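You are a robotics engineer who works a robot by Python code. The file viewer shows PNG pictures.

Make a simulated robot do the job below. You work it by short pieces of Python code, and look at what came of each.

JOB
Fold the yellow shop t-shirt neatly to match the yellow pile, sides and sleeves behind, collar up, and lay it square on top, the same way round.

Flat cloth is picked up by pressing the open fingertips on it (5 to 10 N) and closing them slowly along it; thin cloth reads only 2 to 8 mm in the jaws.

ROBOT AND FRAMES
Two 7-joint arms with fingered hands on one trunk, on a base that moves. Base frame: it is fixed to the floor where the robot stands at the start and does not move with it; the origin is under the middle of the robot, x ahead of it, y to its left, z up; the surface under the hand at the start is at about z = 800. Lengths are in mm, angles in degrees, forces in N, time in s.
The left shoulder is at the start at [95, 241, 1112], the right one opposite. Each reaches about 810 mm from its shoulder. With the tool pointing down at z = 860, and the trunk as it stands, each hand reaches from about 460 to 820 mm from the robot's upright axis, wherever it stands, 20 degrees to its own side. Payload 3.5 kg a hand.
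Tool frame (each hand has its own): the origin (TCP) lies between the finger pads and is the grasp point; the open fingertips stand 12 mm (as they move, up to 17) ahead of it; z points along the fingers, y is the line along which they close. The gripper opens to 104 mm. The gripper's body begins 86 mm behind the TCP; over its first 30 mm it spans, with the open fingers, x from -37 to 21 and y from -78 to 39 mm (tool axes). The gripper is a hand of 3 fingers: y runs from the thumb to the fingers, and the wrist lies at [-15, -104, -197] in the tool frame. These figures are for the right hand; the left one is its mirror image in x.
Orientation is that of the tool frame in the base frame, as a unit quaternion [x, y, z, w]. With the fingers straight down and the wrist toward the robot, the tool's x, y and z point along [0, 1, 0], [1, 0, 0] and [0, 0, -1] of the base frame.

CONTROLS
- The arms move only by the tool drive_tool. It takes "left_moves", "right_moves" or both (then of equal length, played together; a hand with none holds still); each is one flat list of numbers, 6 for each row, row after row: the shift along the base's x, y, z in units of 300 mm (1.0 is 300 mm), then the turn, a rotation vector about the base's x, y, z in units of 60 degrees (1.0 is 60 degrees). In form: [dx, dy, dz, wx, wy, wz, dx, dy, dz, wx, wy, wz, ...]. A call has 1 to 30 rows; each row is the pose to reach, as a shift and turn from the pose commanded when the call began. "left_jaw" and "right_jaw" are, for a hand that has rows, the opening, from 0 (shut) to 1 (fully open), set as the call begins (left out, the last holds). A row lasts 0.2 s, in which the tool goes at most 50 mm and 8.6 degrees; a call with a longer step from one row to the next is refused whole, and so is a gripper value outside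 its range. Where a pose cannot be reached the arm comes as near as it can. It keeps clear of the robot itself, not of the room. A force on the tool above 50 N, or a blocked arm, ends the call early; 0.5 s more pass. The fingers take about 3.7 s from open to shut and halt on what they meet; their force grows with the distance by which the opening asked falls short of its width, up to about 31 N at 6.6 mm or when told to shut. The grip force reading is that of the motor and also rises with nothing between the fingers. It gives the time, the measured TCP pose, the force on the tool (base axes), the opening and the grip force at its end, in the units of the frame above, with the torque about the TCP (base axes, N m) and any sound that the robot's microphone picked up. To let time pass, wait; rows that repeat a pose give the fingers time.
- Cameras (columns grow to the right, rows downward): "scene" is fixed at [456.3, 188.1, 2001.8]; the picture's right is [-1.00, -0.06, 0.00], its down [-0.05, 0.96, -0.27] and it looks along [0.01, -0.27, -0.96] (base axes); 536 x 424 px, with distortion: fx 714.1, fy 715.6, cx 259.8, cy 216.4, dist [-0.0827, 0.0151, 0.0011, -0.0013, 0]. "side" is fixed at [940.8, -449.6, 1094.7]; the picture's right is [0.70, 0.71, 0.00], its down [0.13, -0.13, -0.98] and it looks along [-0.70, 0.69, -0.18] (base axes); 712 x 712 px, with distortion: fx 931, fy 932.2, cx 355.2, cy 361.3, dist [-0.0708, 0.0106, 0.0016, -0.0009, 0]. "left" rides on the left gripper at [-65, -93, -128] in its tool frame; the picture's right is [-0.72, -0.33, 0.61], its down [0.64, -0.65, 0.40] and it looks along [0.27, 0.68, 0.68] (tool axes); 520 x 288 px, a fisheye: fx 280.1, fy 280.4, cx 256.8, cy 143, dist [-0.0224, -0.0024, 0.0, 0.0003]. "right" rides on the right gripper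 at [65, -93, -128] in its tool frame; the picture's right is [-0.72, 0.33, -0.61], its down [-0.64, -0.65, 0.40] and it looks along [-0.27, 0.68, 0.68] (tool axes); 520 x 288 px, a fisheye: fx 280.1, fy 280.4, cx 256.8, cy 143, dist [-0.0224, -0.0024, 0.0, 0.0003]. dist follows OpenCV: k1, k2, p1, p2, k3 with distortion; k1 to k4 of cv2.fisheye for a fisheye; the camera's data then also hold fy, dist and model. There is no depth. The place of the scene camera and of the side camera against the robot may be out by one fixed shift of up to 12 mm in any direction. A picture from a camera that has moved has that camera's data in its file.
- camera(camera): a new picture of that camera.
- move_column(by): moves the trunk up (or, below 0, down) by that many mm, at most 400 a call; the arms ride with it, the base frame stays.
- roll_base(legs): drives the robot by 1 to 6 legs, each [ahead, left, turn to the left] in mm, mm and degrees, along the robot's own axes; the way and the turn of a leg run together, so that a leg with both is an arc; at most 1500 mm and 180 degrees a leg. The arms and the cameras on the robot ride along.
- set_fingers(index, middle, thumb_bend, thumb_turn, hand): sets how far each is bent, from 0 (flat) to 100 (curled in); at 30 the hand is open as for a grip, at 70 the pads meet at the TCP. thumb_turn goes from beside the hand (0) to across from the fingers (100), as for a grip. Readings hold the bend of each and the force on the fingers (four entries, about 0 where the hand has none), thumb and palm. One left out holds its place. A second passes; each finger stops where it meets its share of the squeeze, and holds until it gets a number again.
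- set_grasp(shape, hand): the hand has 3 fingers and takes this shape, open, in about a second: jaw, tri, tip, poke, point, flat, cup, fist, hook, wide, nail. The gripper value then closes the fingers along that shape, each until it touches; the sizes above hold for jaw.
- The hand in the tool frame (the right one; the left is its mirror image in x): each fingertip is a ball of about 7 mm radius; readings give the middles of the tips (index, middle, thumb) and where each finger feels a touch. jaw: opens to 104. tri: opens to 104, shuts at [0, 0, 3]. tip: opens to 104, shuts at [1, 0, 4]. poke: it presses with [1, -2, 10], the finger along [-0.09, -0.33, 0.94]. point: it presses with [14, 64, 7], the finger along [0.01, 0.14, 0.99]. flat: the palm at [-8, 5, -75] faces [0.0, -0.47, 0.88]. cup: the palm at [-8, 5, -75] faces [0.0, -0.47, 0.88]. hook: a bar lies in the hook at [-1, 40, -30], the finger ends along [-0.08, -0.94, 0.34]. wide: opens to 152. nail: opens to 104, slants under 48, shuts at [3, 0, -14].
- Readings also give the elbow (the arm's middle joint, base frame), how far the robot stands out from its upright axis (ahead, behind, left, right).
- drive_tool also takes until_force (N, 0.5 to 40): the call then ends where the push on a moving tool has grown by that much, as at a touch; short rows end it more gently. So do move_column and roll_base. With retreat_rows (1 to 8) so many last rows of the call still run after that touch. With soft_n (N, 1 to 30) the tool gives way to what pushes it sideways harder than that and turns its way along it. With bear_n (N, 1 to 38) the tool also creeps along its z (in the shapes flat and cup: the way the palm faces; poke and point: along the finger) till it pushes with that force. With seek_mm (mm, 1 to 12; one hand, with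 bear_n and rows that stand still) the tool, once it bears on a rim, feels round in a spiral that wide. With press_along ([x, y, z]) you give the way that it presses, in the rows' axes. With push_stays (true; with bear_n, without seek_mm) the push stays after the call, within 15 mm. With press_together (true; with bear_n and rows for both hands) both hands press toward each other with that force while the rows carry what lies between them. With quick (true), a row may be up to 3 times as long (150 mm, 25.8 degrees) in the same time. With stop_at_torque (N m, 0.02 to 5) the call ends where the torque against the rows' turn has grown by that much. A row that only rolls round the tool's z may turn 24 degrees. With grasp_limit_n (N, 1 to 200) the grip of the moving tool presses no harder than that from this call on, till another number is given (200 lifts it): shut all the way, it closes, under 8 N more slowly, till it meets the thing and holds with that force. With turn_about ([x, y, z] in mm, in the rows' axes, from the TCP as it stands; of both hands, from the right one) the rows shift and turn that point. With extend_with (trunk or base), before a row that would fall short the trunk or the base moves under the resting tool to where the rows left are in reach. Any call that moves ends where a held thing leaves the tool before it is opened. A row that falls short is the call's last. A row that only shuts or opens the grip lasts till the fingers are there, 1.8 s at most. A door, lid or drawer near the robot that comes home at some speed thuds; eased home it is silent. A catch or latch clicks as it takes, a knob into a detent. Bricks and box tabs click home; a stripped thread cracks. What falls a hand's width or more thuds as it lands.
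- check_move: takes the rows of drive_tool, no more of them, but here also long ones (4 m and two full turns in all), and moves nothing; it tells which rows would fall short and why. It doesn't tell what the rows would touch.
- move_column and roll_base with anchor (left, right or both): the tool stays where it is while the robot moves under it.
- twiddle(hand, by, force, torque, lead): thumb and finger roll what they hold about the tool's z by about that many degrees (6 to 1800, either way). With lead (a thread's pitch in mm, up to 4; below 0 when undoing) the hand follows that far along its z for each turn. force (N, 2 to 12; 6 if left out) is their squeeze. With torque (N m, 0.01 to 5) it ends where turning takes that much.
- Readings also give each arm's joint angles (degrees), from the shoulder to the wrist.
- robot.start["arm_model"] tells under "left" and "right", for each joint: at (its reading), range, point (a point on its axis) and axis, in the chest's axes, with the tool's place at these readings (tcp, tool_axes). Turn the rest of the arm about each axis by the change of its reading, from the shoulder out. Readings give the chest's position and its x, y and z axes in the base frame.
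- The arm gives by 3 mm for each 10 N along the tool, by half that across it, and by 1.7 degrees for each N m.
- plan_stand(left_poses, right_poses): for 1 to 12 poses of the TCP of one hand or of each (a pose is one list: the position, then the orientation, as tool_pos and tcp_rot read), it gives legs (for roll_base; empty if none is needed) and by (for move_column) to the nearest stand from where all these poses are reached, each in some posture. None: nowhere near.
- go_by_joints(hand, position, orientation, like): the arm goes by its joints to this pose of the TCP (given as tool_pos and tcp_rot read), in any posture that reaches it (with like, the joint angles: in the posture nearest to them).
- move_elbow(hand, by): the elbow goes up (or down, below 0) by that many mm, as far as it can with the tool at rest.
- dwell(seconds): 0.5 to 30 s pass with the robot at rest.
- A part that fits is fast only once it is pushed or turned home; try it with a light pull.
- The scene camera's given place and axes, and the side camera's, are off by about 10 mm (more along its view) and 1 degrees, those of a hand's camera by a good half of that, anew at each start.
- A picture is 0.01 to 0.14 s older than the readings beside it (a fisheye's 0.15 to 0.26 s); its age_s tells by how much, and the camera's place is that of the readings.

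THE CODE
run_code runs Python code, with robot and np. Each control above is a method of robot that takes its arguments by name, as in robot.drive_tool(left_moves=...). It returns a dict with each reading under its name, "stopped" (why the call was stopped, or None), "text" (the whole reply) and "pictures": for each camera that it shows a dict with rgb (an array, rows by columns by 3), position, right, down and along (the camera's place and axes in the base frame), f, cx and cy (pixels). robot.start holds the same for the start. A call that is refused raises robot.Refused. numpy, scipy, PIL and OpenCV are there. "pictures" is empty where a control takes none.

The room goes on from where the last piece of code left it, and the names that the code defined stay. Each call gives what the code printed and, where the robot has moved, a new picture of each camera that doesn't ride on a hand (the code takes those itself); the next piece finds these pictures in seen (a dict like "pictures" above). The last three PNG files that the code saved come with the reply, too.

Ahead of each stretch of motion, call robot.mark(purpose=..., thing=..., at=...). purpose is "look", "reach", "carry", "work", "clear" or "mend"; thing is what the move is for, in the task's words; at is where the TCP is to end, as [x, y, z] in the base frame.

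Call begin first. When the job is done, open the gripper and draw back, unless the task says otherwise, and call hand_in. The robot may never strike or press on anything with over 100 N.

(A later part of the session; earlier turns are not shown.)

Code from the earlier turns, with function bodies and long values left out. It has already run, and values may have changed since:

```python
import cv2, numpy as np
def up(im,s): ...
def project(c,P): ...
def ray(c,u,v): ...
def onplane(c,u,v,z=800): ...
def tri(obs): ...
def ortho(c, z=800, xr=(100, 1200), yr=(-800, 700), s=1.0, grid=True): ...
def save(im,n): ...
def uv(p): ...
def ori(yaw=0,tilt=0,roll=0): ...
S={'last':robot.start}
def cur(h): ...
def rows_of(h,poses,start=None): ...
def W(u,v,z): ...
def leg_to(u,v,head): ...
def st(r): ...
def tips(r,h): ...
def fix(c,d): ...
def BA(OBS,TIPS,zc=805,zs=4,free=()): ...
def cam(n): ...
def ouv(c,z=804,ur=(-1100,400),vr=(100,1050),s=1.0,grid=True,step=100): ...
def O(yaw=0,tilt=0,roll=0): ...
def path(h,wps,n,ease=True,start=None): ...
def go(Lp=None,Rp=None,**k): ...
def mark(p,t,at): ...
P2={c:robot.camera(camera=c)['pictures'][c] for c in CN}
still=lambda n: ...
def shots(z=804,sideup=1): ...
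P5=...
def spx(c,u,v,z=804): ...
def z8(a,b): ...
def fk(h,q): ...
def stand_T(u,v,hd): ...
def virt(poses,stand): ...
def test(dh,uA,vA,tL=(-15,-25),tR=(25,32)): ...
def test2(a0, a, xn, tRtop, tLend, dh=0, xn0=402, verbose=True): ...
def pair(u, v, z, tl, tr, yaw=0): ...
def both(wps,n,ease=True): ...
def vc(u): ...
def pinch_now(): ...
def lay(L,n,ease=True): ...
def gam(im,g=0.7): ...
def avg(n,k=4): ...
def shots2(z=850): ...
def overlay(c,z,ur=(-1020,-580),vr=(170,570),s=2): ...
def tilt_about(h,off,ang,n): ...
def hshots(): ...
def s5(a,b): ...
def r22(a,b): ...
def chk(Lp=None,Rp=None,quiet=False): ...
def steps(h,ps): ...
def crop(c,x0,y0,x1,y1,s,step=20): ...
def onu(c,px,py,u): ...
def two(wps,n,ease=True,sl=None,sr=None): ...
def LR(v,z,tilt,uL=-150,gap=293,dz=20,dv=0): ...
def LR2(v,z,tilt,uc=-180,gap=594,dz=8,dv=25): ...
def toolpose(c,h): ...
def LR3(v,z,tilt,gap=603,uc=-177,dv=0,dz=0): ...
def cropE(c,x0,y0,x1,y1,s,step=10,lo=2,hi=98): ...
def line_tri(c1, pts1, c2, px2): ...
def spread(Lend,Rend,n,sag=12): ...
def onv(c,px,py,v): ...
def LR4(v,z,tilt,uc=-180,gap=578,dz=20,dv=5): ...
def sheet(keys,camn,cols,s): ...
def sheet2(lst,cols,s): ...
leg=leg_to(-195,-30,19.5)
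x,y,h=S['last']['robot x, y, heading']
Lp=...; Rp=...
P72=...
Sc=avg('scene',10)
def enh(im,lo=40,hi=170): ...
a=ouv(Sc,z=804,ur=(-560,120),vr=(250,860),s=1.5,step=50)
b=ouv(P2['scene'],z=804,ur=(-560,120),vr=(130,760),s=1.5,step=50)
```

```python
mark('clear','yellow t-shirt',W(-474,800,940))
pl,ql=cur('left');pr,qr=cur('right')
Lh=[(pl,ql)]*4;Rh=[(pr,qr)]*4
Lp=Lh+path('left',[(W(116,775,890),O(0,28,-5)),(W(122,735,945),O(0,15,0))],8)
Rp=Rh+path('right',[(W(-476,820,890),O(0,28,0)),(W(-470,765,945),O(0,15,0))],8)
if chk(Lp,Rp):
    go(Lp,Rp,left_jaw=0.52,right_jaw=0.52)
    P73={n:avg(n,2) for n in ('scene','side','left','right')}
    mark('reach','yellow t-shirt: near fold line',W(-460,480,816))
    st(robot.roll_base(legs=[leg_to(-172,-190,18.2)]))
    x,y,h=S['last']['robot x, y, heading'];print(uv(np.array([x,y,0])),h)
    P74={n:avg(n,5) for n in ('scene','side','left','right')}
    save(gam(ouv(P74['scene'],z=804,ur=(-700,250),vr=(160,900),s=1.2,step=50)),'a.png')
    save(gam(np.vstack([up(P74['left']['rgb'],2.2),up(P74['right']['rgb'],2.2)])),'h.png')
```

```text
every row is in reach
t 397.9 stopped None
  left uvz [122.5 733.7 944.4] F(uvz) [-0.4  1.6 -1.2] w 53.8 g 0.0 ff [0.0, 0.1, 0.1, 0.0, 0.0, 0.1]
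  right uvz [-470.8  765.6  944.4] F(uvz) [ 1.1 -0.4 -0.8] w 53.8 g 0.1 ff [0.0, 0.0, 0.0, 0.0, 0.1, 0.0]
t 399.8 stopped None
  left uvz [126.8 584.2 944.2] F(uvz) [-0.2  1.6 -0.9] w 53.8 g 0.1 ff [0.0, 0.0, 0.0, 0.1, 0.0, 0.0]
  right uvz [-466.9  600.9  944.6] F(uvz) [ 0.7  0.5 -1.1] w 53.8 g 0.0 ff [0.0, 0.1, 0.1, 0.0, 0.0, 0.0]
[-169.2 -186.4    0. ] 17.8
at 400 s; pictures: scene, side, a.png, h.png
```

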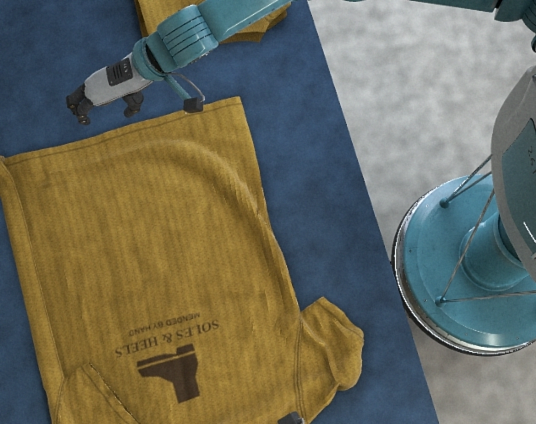

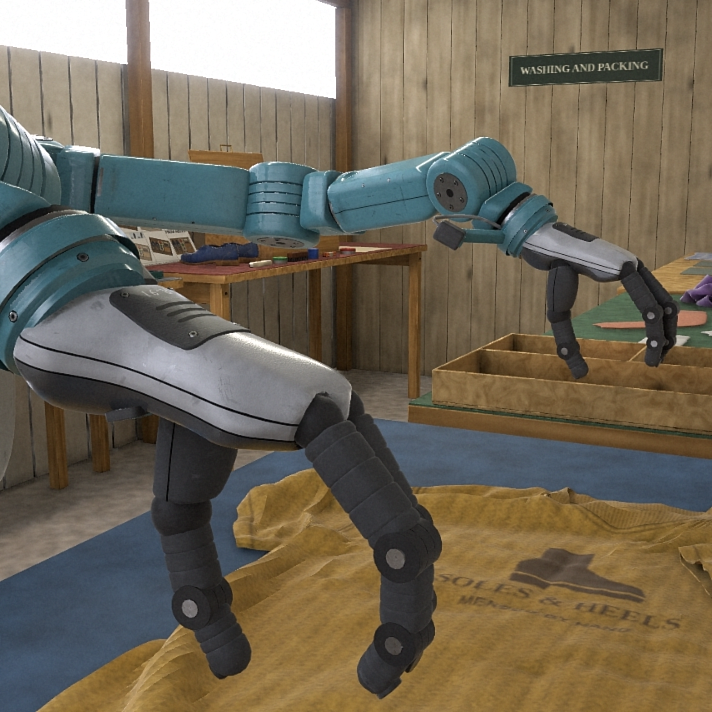

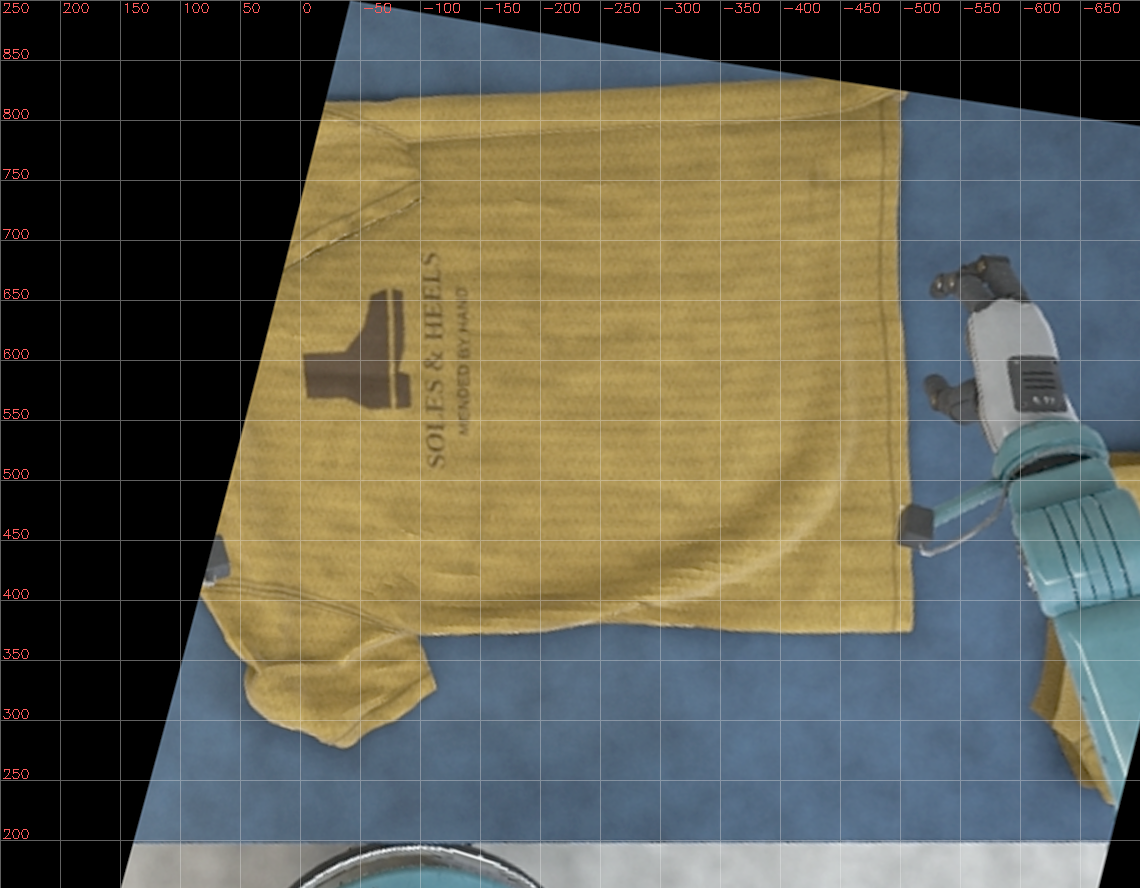

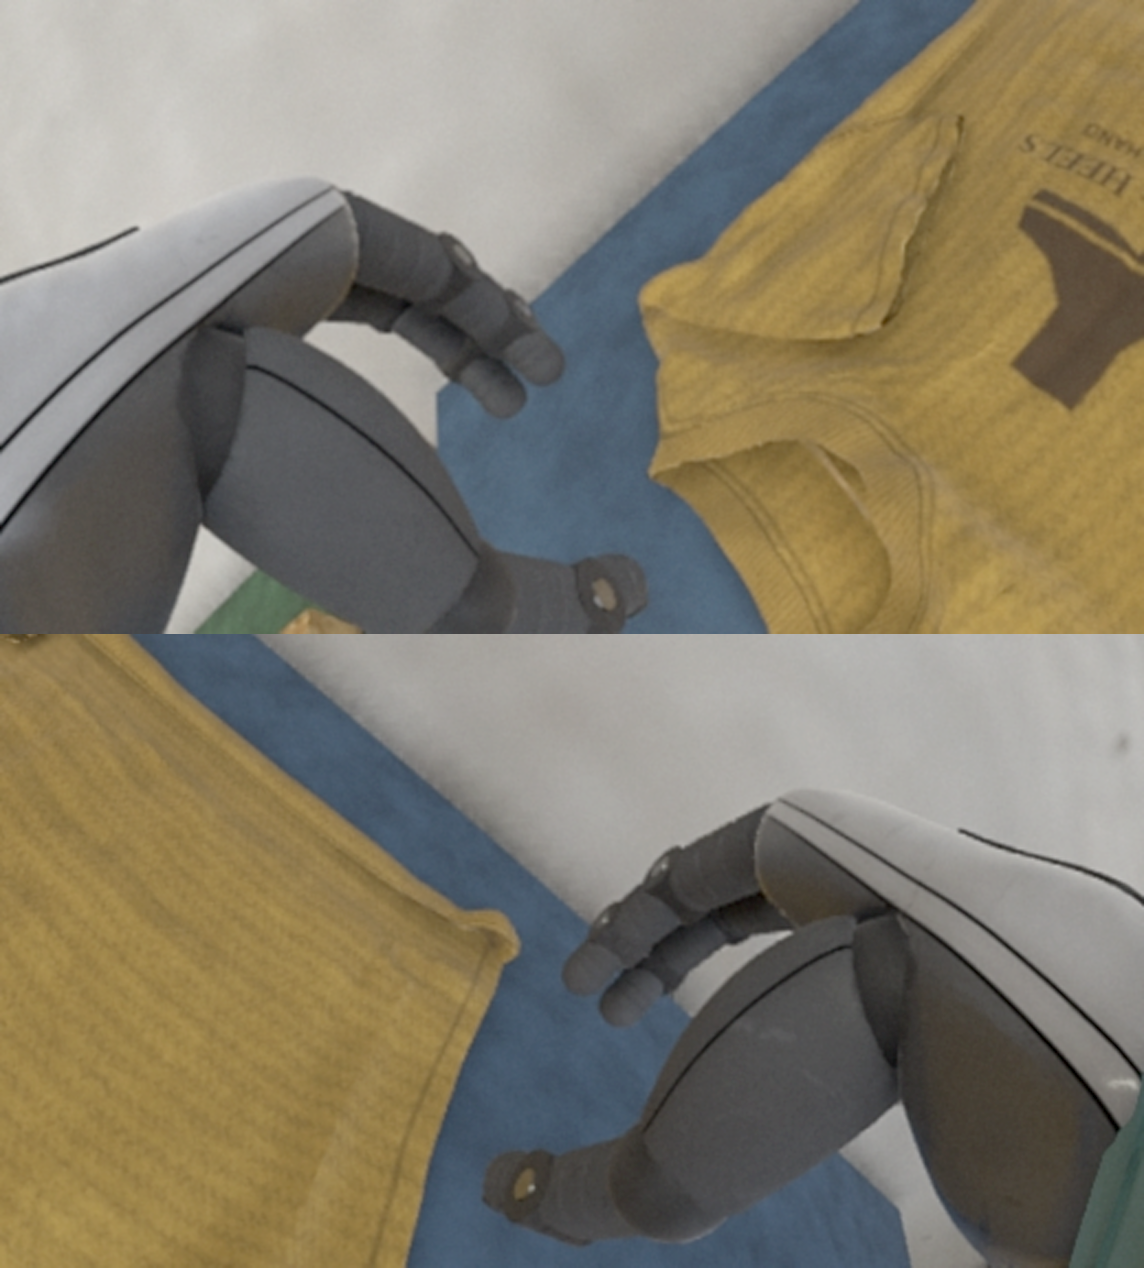

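```python
Lp=path('left',[(W(131,500,925),O(0,5,0)),(W(131,455,885),O(0,0,0))],9)
Rp=path('right',[(W(-470,515,925),O(0,5,0)),(W(-470,478,885),O(0,0,0))],9)
if chk(Lp,Rp):
    go(Lp,Rp)
    P75={n:avg(n,5) for n in ('scene','side','left','right')}
    save(gam(np.vstack([up(P75['left']['rgb'],2.2),up(P75['right']['rgb'],2.2)])),'h.png')
    a=gam(ouv(P75['left'],z=806,ur=(-20,240),vr=(380,720),s=2.5,step=20));b=gam(ouv(P75['right'],z=806,ur=(-560,-300),vr=(380,720),s=2.5,step=20))
    save(np.hstack([a,b]),'a.png')
    save(crop(P75['side'],200,420,620,620,3,step=20),'b.png')
```

```text
every row is in reach
t 402.0 stopped None
  left uvz [131.3 454.5 885.2] F(uvz) [-0.2  1.  -0.6] w 53.8 g 0.1 ff [0.0, 0.0, 0.0, 0.0, 0.0, 0.0]
  right uvz [-470.2  477.4  885.4] F(uvz) [ 0.2 -0.6  0.2] w 53.8 g 0.1 ff [0.1, 0.0, 0.0, 0.0, 0.0, 0.0]
at 402 s; pictures: scene, side, h.png, a.png, b.png
```

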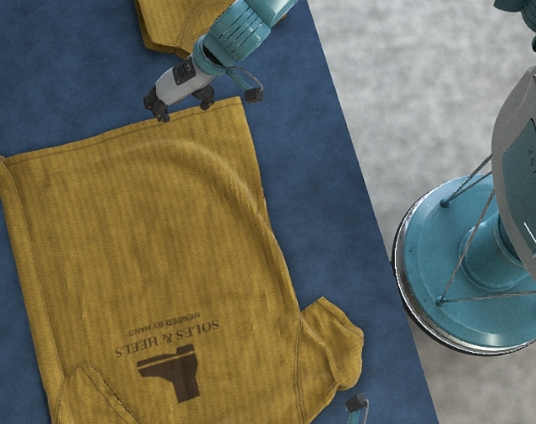

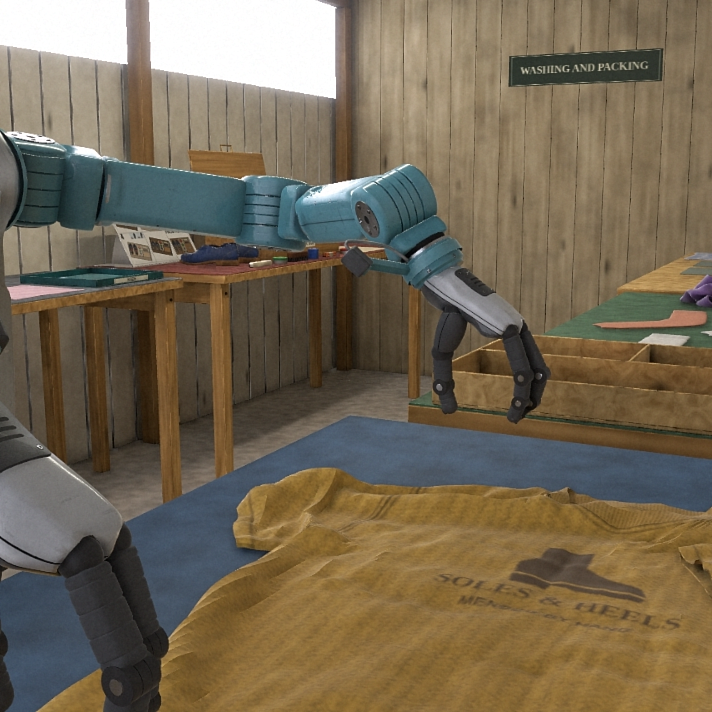

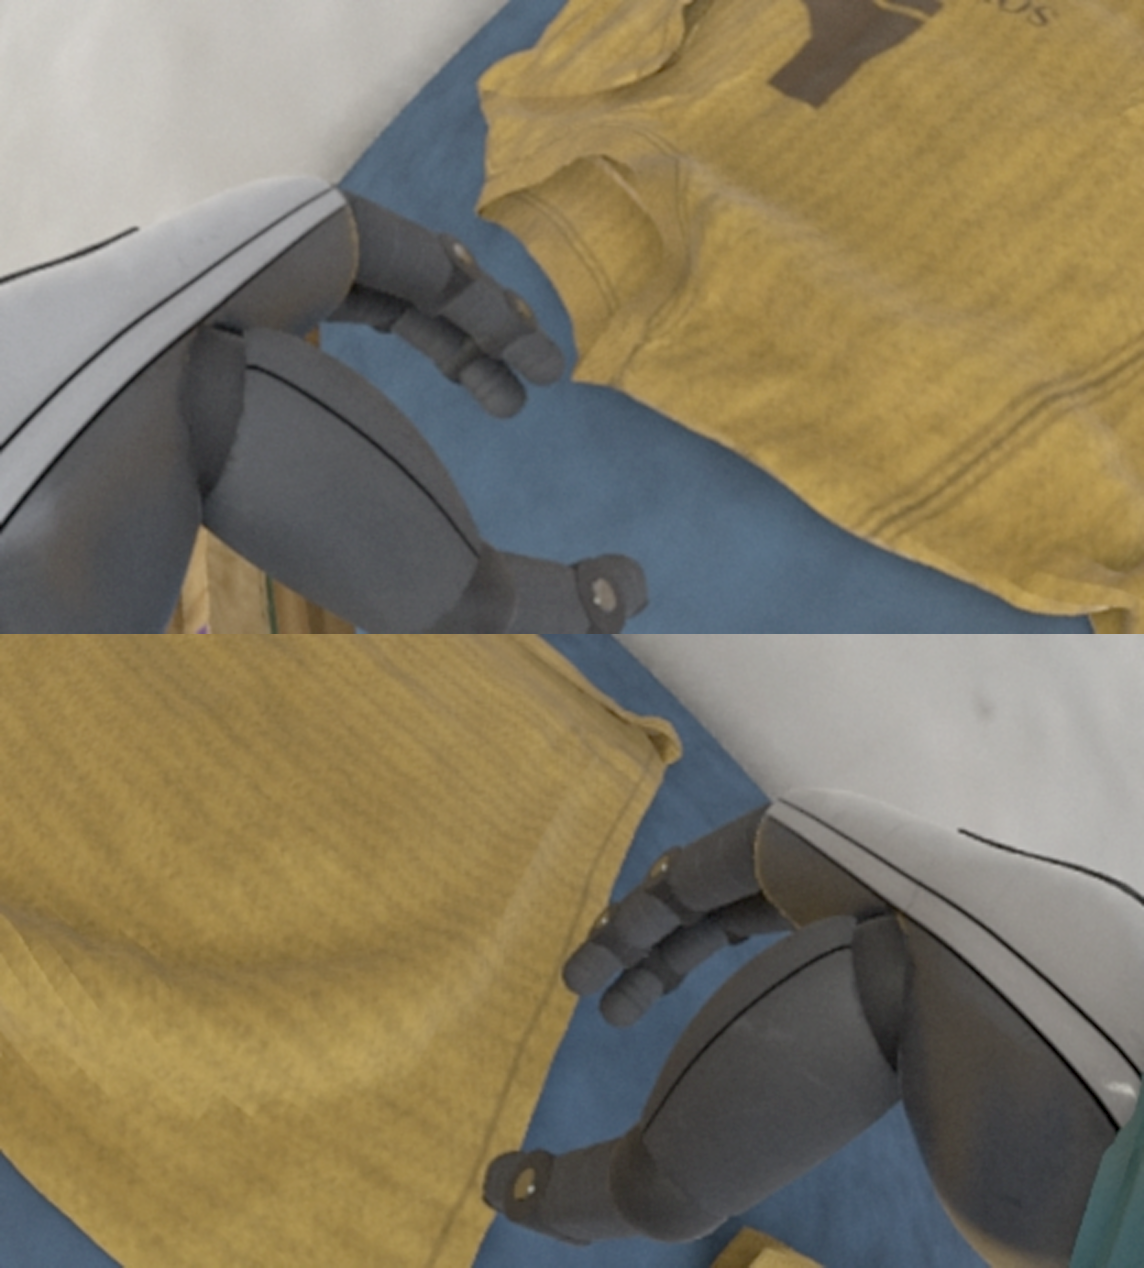

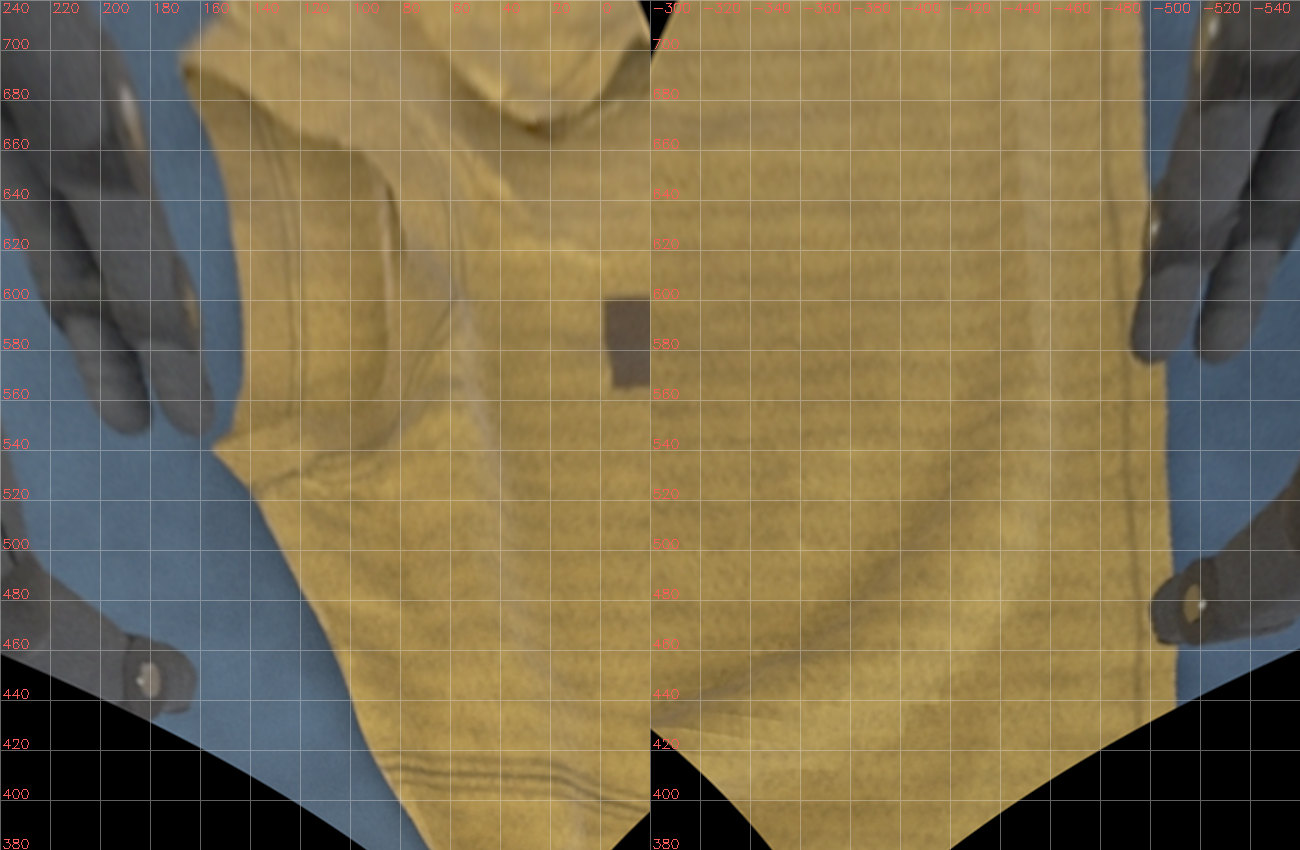

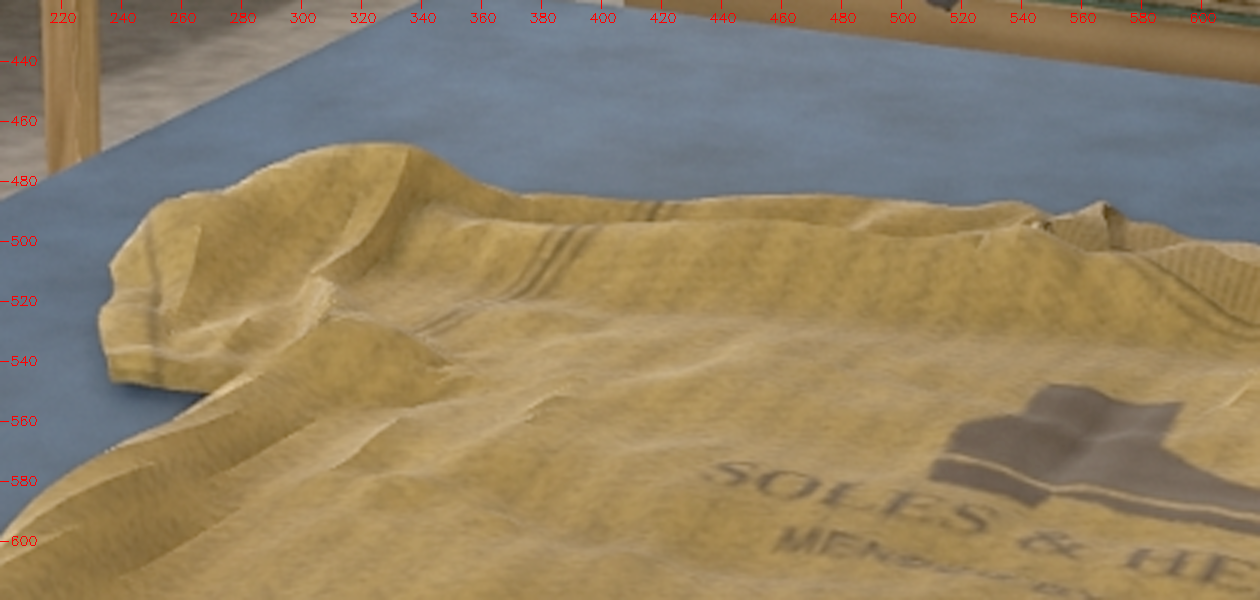

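```python
L=P75['left'];Sd=P75['side']
for nm,o in dict(tip=[(L,573/2.2,378/2.2),(Sd,568,487)],seam=[(L,872/2.2,537/2.2),(Sd,418,487)],junc=[(L,615/2.2,386/2.2),(Sd,541,488)],boot=[(L,820/2.2,105/2.2),(Sd,549,548)]).items():
    p,e=tri(o);print(nm,uv(p),e)
for px in [(660,415),(750,457),(800,497)]:
    print(px,[uv(onplane(L,px[0]/2.2,px[1]/2.2,z)) for z in (806,815)])
```

```text
tip [155.5 542.2 805.5] [1.5, 1.5]
seam [ 85.4 410.7 808.8] [0.3, 0.3]
junc [137.7 520.6 807.8] [0.0, 0.0]
boot [ -7.5 567.4 804.9] [1.3, 1.3]
(660, 415) [array([127.4, 497.3, 806. ]), array([124.6, 491.7, 815. ])]
(750, 457) [array([106.1, 460.4, 806. ]), array([104.2, 456.5, 815. ])]
(800, 497) [array([ 98.7, 437.4, 806. ]), array([ 97.2, 434.5, 815. ])]
at 402 s; pictures: none, as the robot has not moved
```

```python
Lp=path('left',[(W(96,473,850),O(0,0,0)),(W(90,475,817),O(0,0,0))],7)
Rp=path('right',[(W(-465,484,850),O(0,0,0)),(W(-464,485,816),O(0,0,0))],7)
mark('reach','yellow t-shirt: near fold line',Rp[-1][0])
go(Lp,Rp)
st(robot.drive_tool(left_moves=still(3),right_moves=still(3),bear_n=7))
P76={n:avg(n,2) for n in ('left','right')}
st(robot.drive_tool(left_moves=still(9),right_moves=still(9),bear_n=7,left_jaw=0,right_jaw=0))
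P77={n:avg(n,3) for n in ('scene','side','left','right')}
save(gam(np.vstack([np.hstack([up(P['left']['rgb'],1.6),up(P['right']['rgb'],1.6)]) for P in (P76,P77)])),'h.png')
print(S['last']['left_fingertips'],S['last']['right_fingertips'])
```

```text
t 404.0 stopped None
  left uvz [ 89.8 474.7 816.6] F(uvz) [-0.9  1.1 -0.2] w 53.8 g 0.1 ff [0.0, 0.0, 0.0, 0.1, 0.0, 0.0]
  right uvz [-463.8  485.2  815.6] F(uvz) [ 0.2 -0.6  0.2] w 53.8 g 0.0 ff [0.1, 0.0, 0.0, 0.1, 0.0, 0.0]
t 405.1 stopped None
  left uvz [ 89.9 475.1 812.2] F(uvz) [-0.7  0.9  7.1] w 54.0 g 0.1 ff [0.0, 0.0, 0.0, 0.1, 0.0, 0.0]
  right uvz [-463.8  485.2  813.2] F(uvz) [-0.2 -0.7  6.3] w 54.0 g 0.1 ff [0.0, 0.0, 0.0, 0.1, 0.0, 0.1]
t 409.8 stopped None
  left uvz [ 89.6 475.5 812.9] F(uvz) [-0.1  0.3  6.8] w 0.0 g 31.0 ff [0.1, 0.0, 0.0, 0.0, 0.0, 0.0]
  right uvz [-462.5  484.9  813.8] F(uvz) [ 0.8 -1.2  7.1] w 0.0 g 30.8 ff [0.0, 0.0, 0.0, 0.1, 0.0, 0.0]
[[-6.1, 2.6, 3.8], [11.0, 3.6, 4.1], [1.5, -11.9, 4.2]] [[5.8, 3.3, 3.7], [-11.7, 4.8, 4.0], [0.3, -11.2, 4.1]]
at 410 s; pictures: scene, side, h.png
```

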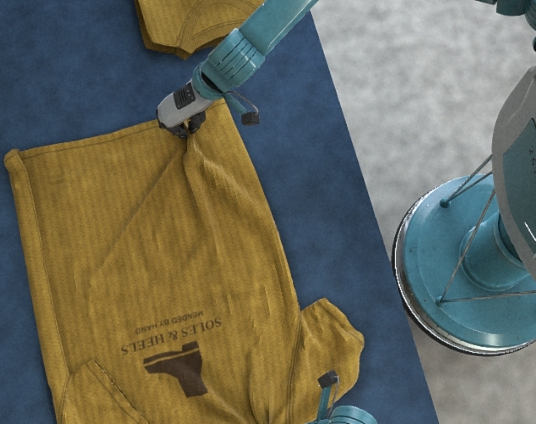

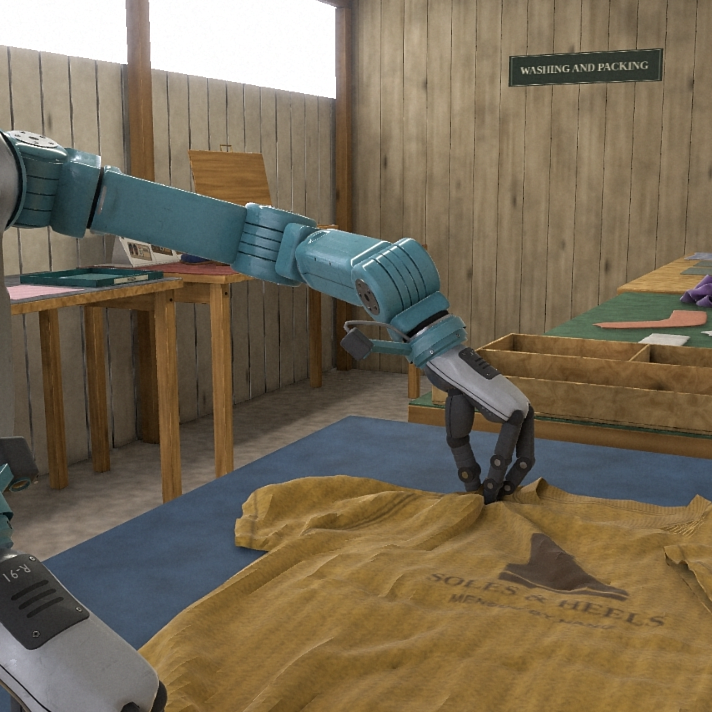

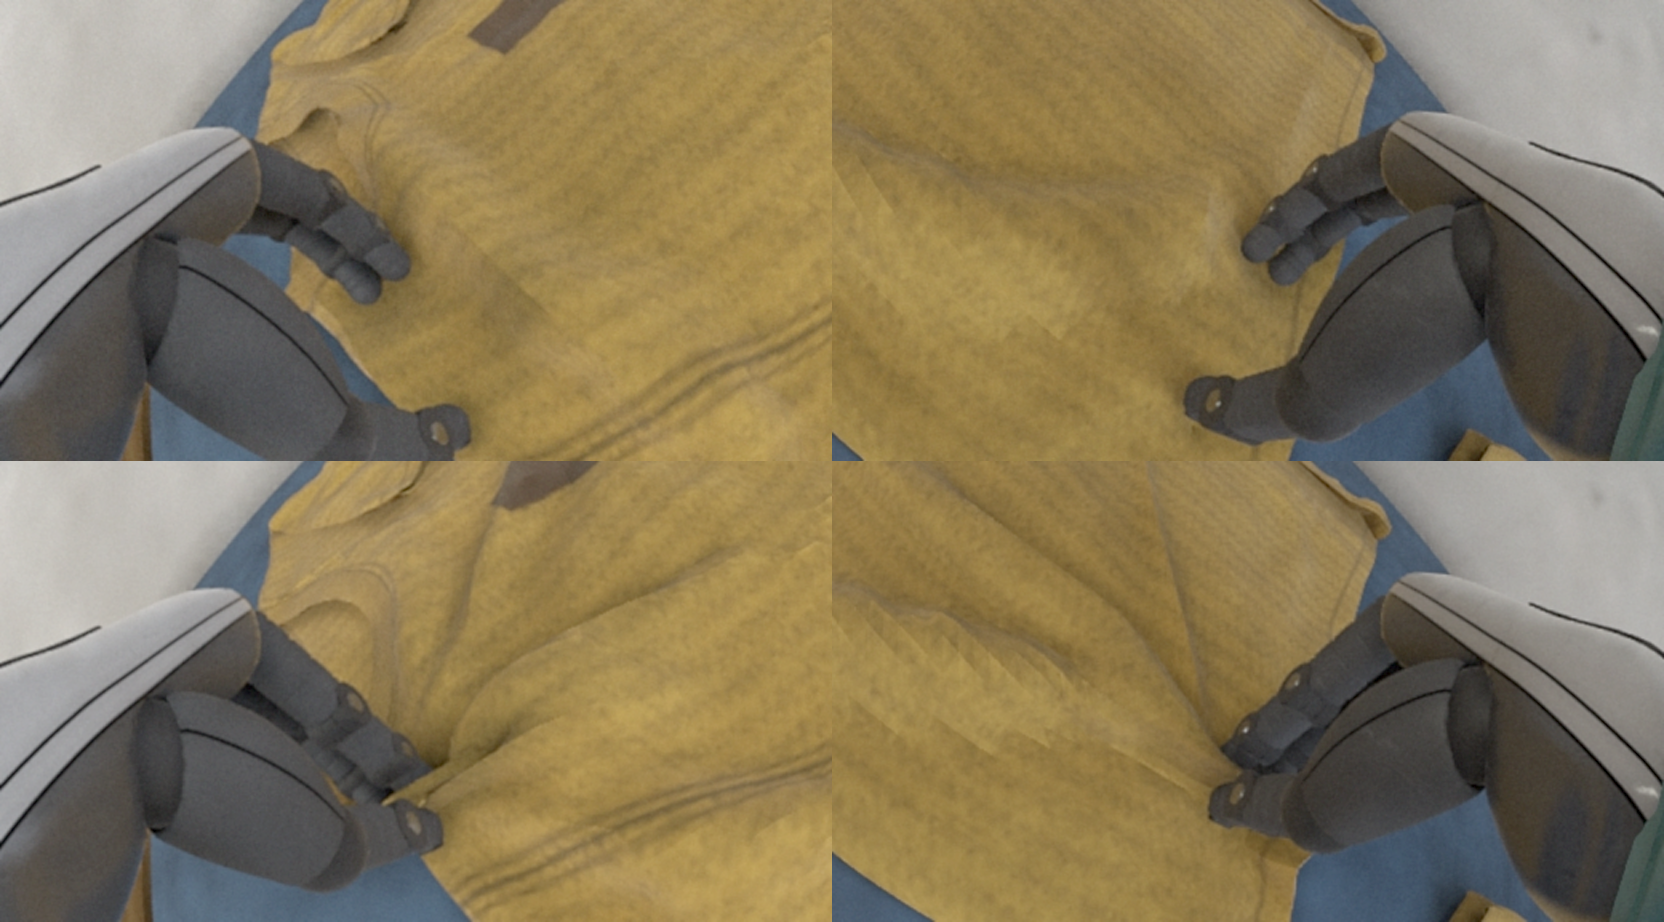

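```python
def LR5(v,z,tilt,gap=585,uc=-184,dv=0,dz=0):
    return (W(uc+gap/2,v,z),O(0,tilt,0)),(W(uc-gap/2,v+dv,z+dz),O(0,tilt,0))
Lp,Rp=two([LR5(478,870,3,gap=566,dv=9),LR5(490,960,10,gap=582,dv=6),LR5(495,1040,16,gap=588,dv=4)],12)
print(steps('left',Lp),steps('right',Rp))
if chk(Lp,Rp):
    mark('work','yellow t-shirt: fold sides and sleeves behind',W(-478,262,1362))
    go(Lp,Rp)
    P78={n:avg(n,3) for n in ('scene','side','left','right')}
    save(gam(np.vstack([up(P78['left']['rgb'],2.2),up(P78['right']['rgb'],2.2)])),'h.png')
    save(gam(up(P78['side']['rgb'][250:712,0:400],2.5)),'a.png')
```

```text
(np.float64(23.8), np.float64(1.8)) (np.float64(23.6), np.float64(1.8))
   every row is in reach
t 412.6 stopped None
  left uvz [ 109.9  493.9 1034.9] F(uvz) [-1.   0.8 -1.4] w 0.0 g 31.2 ff [0.1, 0.0, 0.0, 0.0, 0.0, 0.0]
  right uvz [-478.9  498.8 1036.1] F(uvz) [ 1.6  0.3 -1.5] w 0.0 g 31.4 ff [0.0, 0.0, 0.0, 0.0, 0.0, 0.0]
at 413 s; pictures: scene, side, h.png, a.png
```

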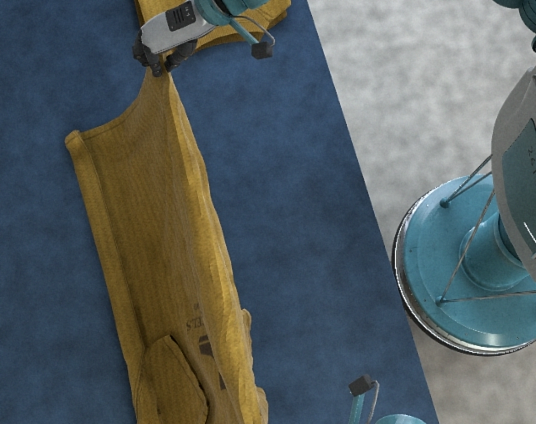

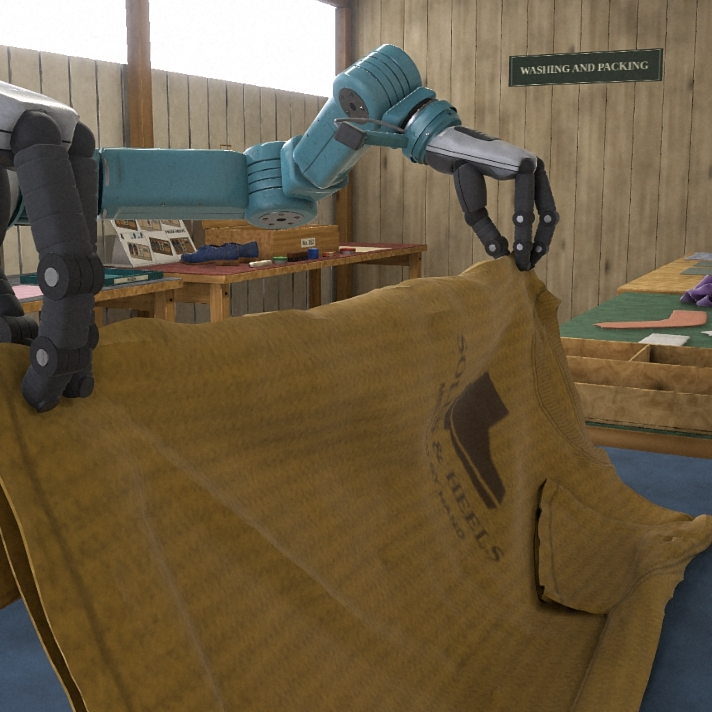

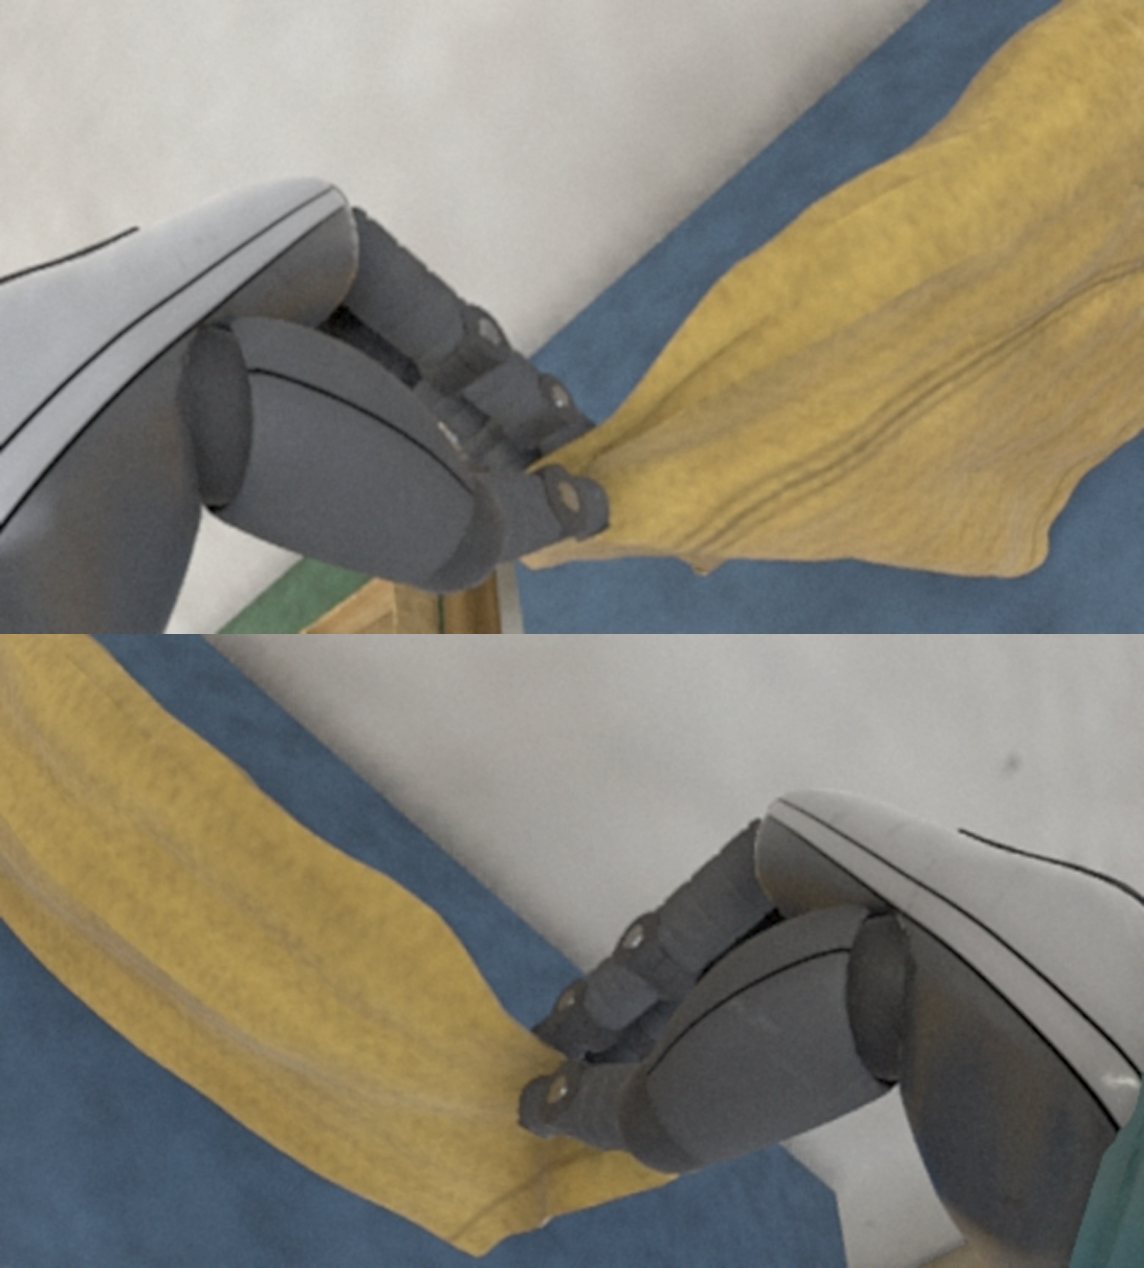

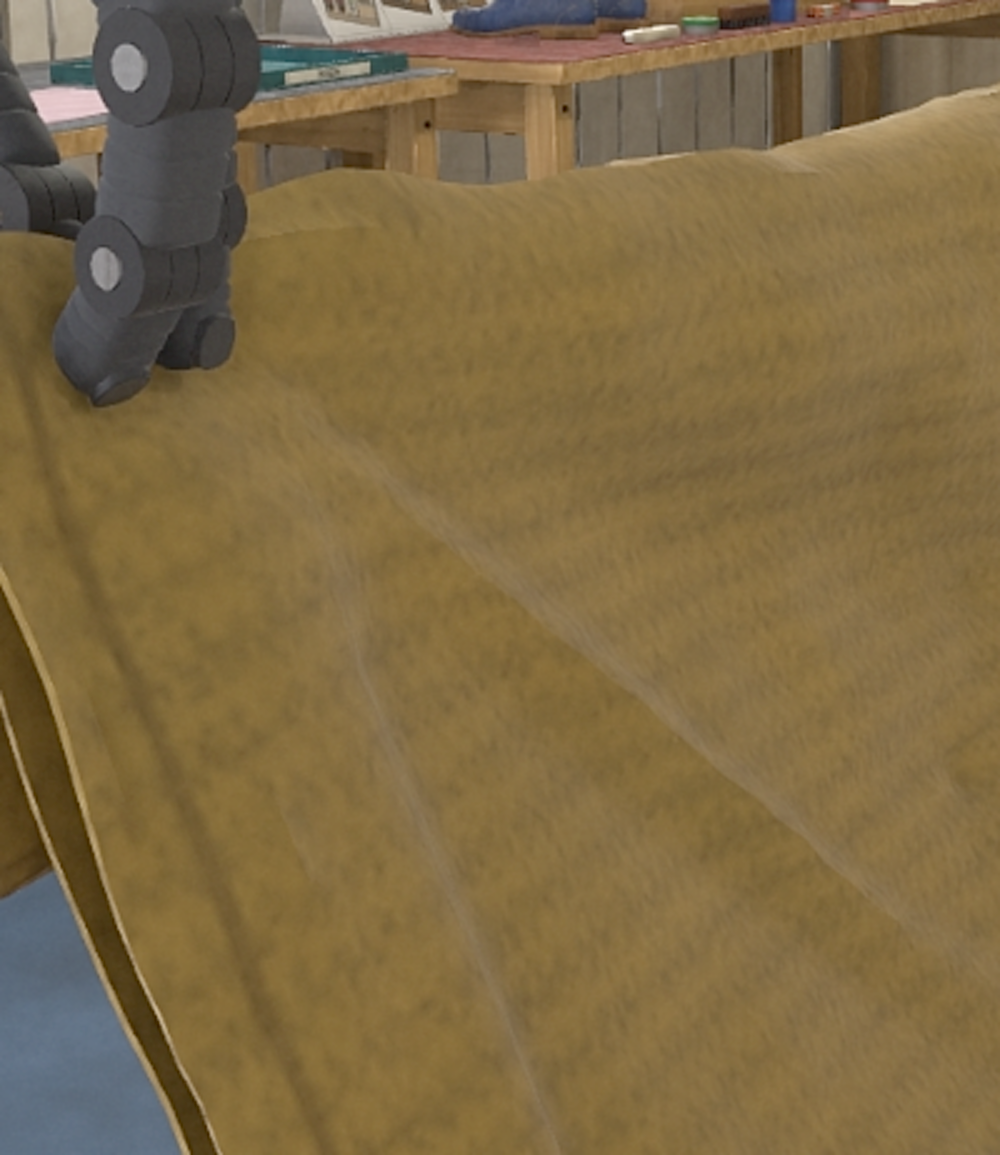

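```python
Lp,Rp=two([LR5(480,1180,24,gap=596),LR5(400,1320,33,gap=600),LR5(268,1365,35,gap=602)],18)
print(steps('left',Lp),steps('right',Rp))
if chk(Lp,Rp):
    go(Lp,Rp)
    P79={n:avg(n,3) for n in ('scene','side','left','right')}
    save(gam(np.vstack([up(P79['left']['rgb'],2.2),up(P79['right']['rgb'],2.2)])),'h.png')
    save(np.hstack([gam(P5['side']['rgb']),gam(P79['side']['rgb'])]),'a.png')
```

```text
(np.float64(34.0), np.float64(1.7)) (np.float64(33.9), np.float64(1.7))
   every row is in reach
t 417.3 stopped None
  left uvz [ 117.1  268.6 1364.1] F(uvz) [-1.7  1.7 -1.6] w 0.0 g 30.9 ff [0.0, 0.1, 0.0, 0.0, 0.0, 0.0]
  right uvz [-484.5  267.9 1364.4] F(uvz) [ 3.3  1.3 -2.6] w 0.0 g 30.7 ff [0.1, 0.0, 0.1, 0.0, 0.0, 0.0]
at 419 s; pictures: scene, side, h.png, a.png
```

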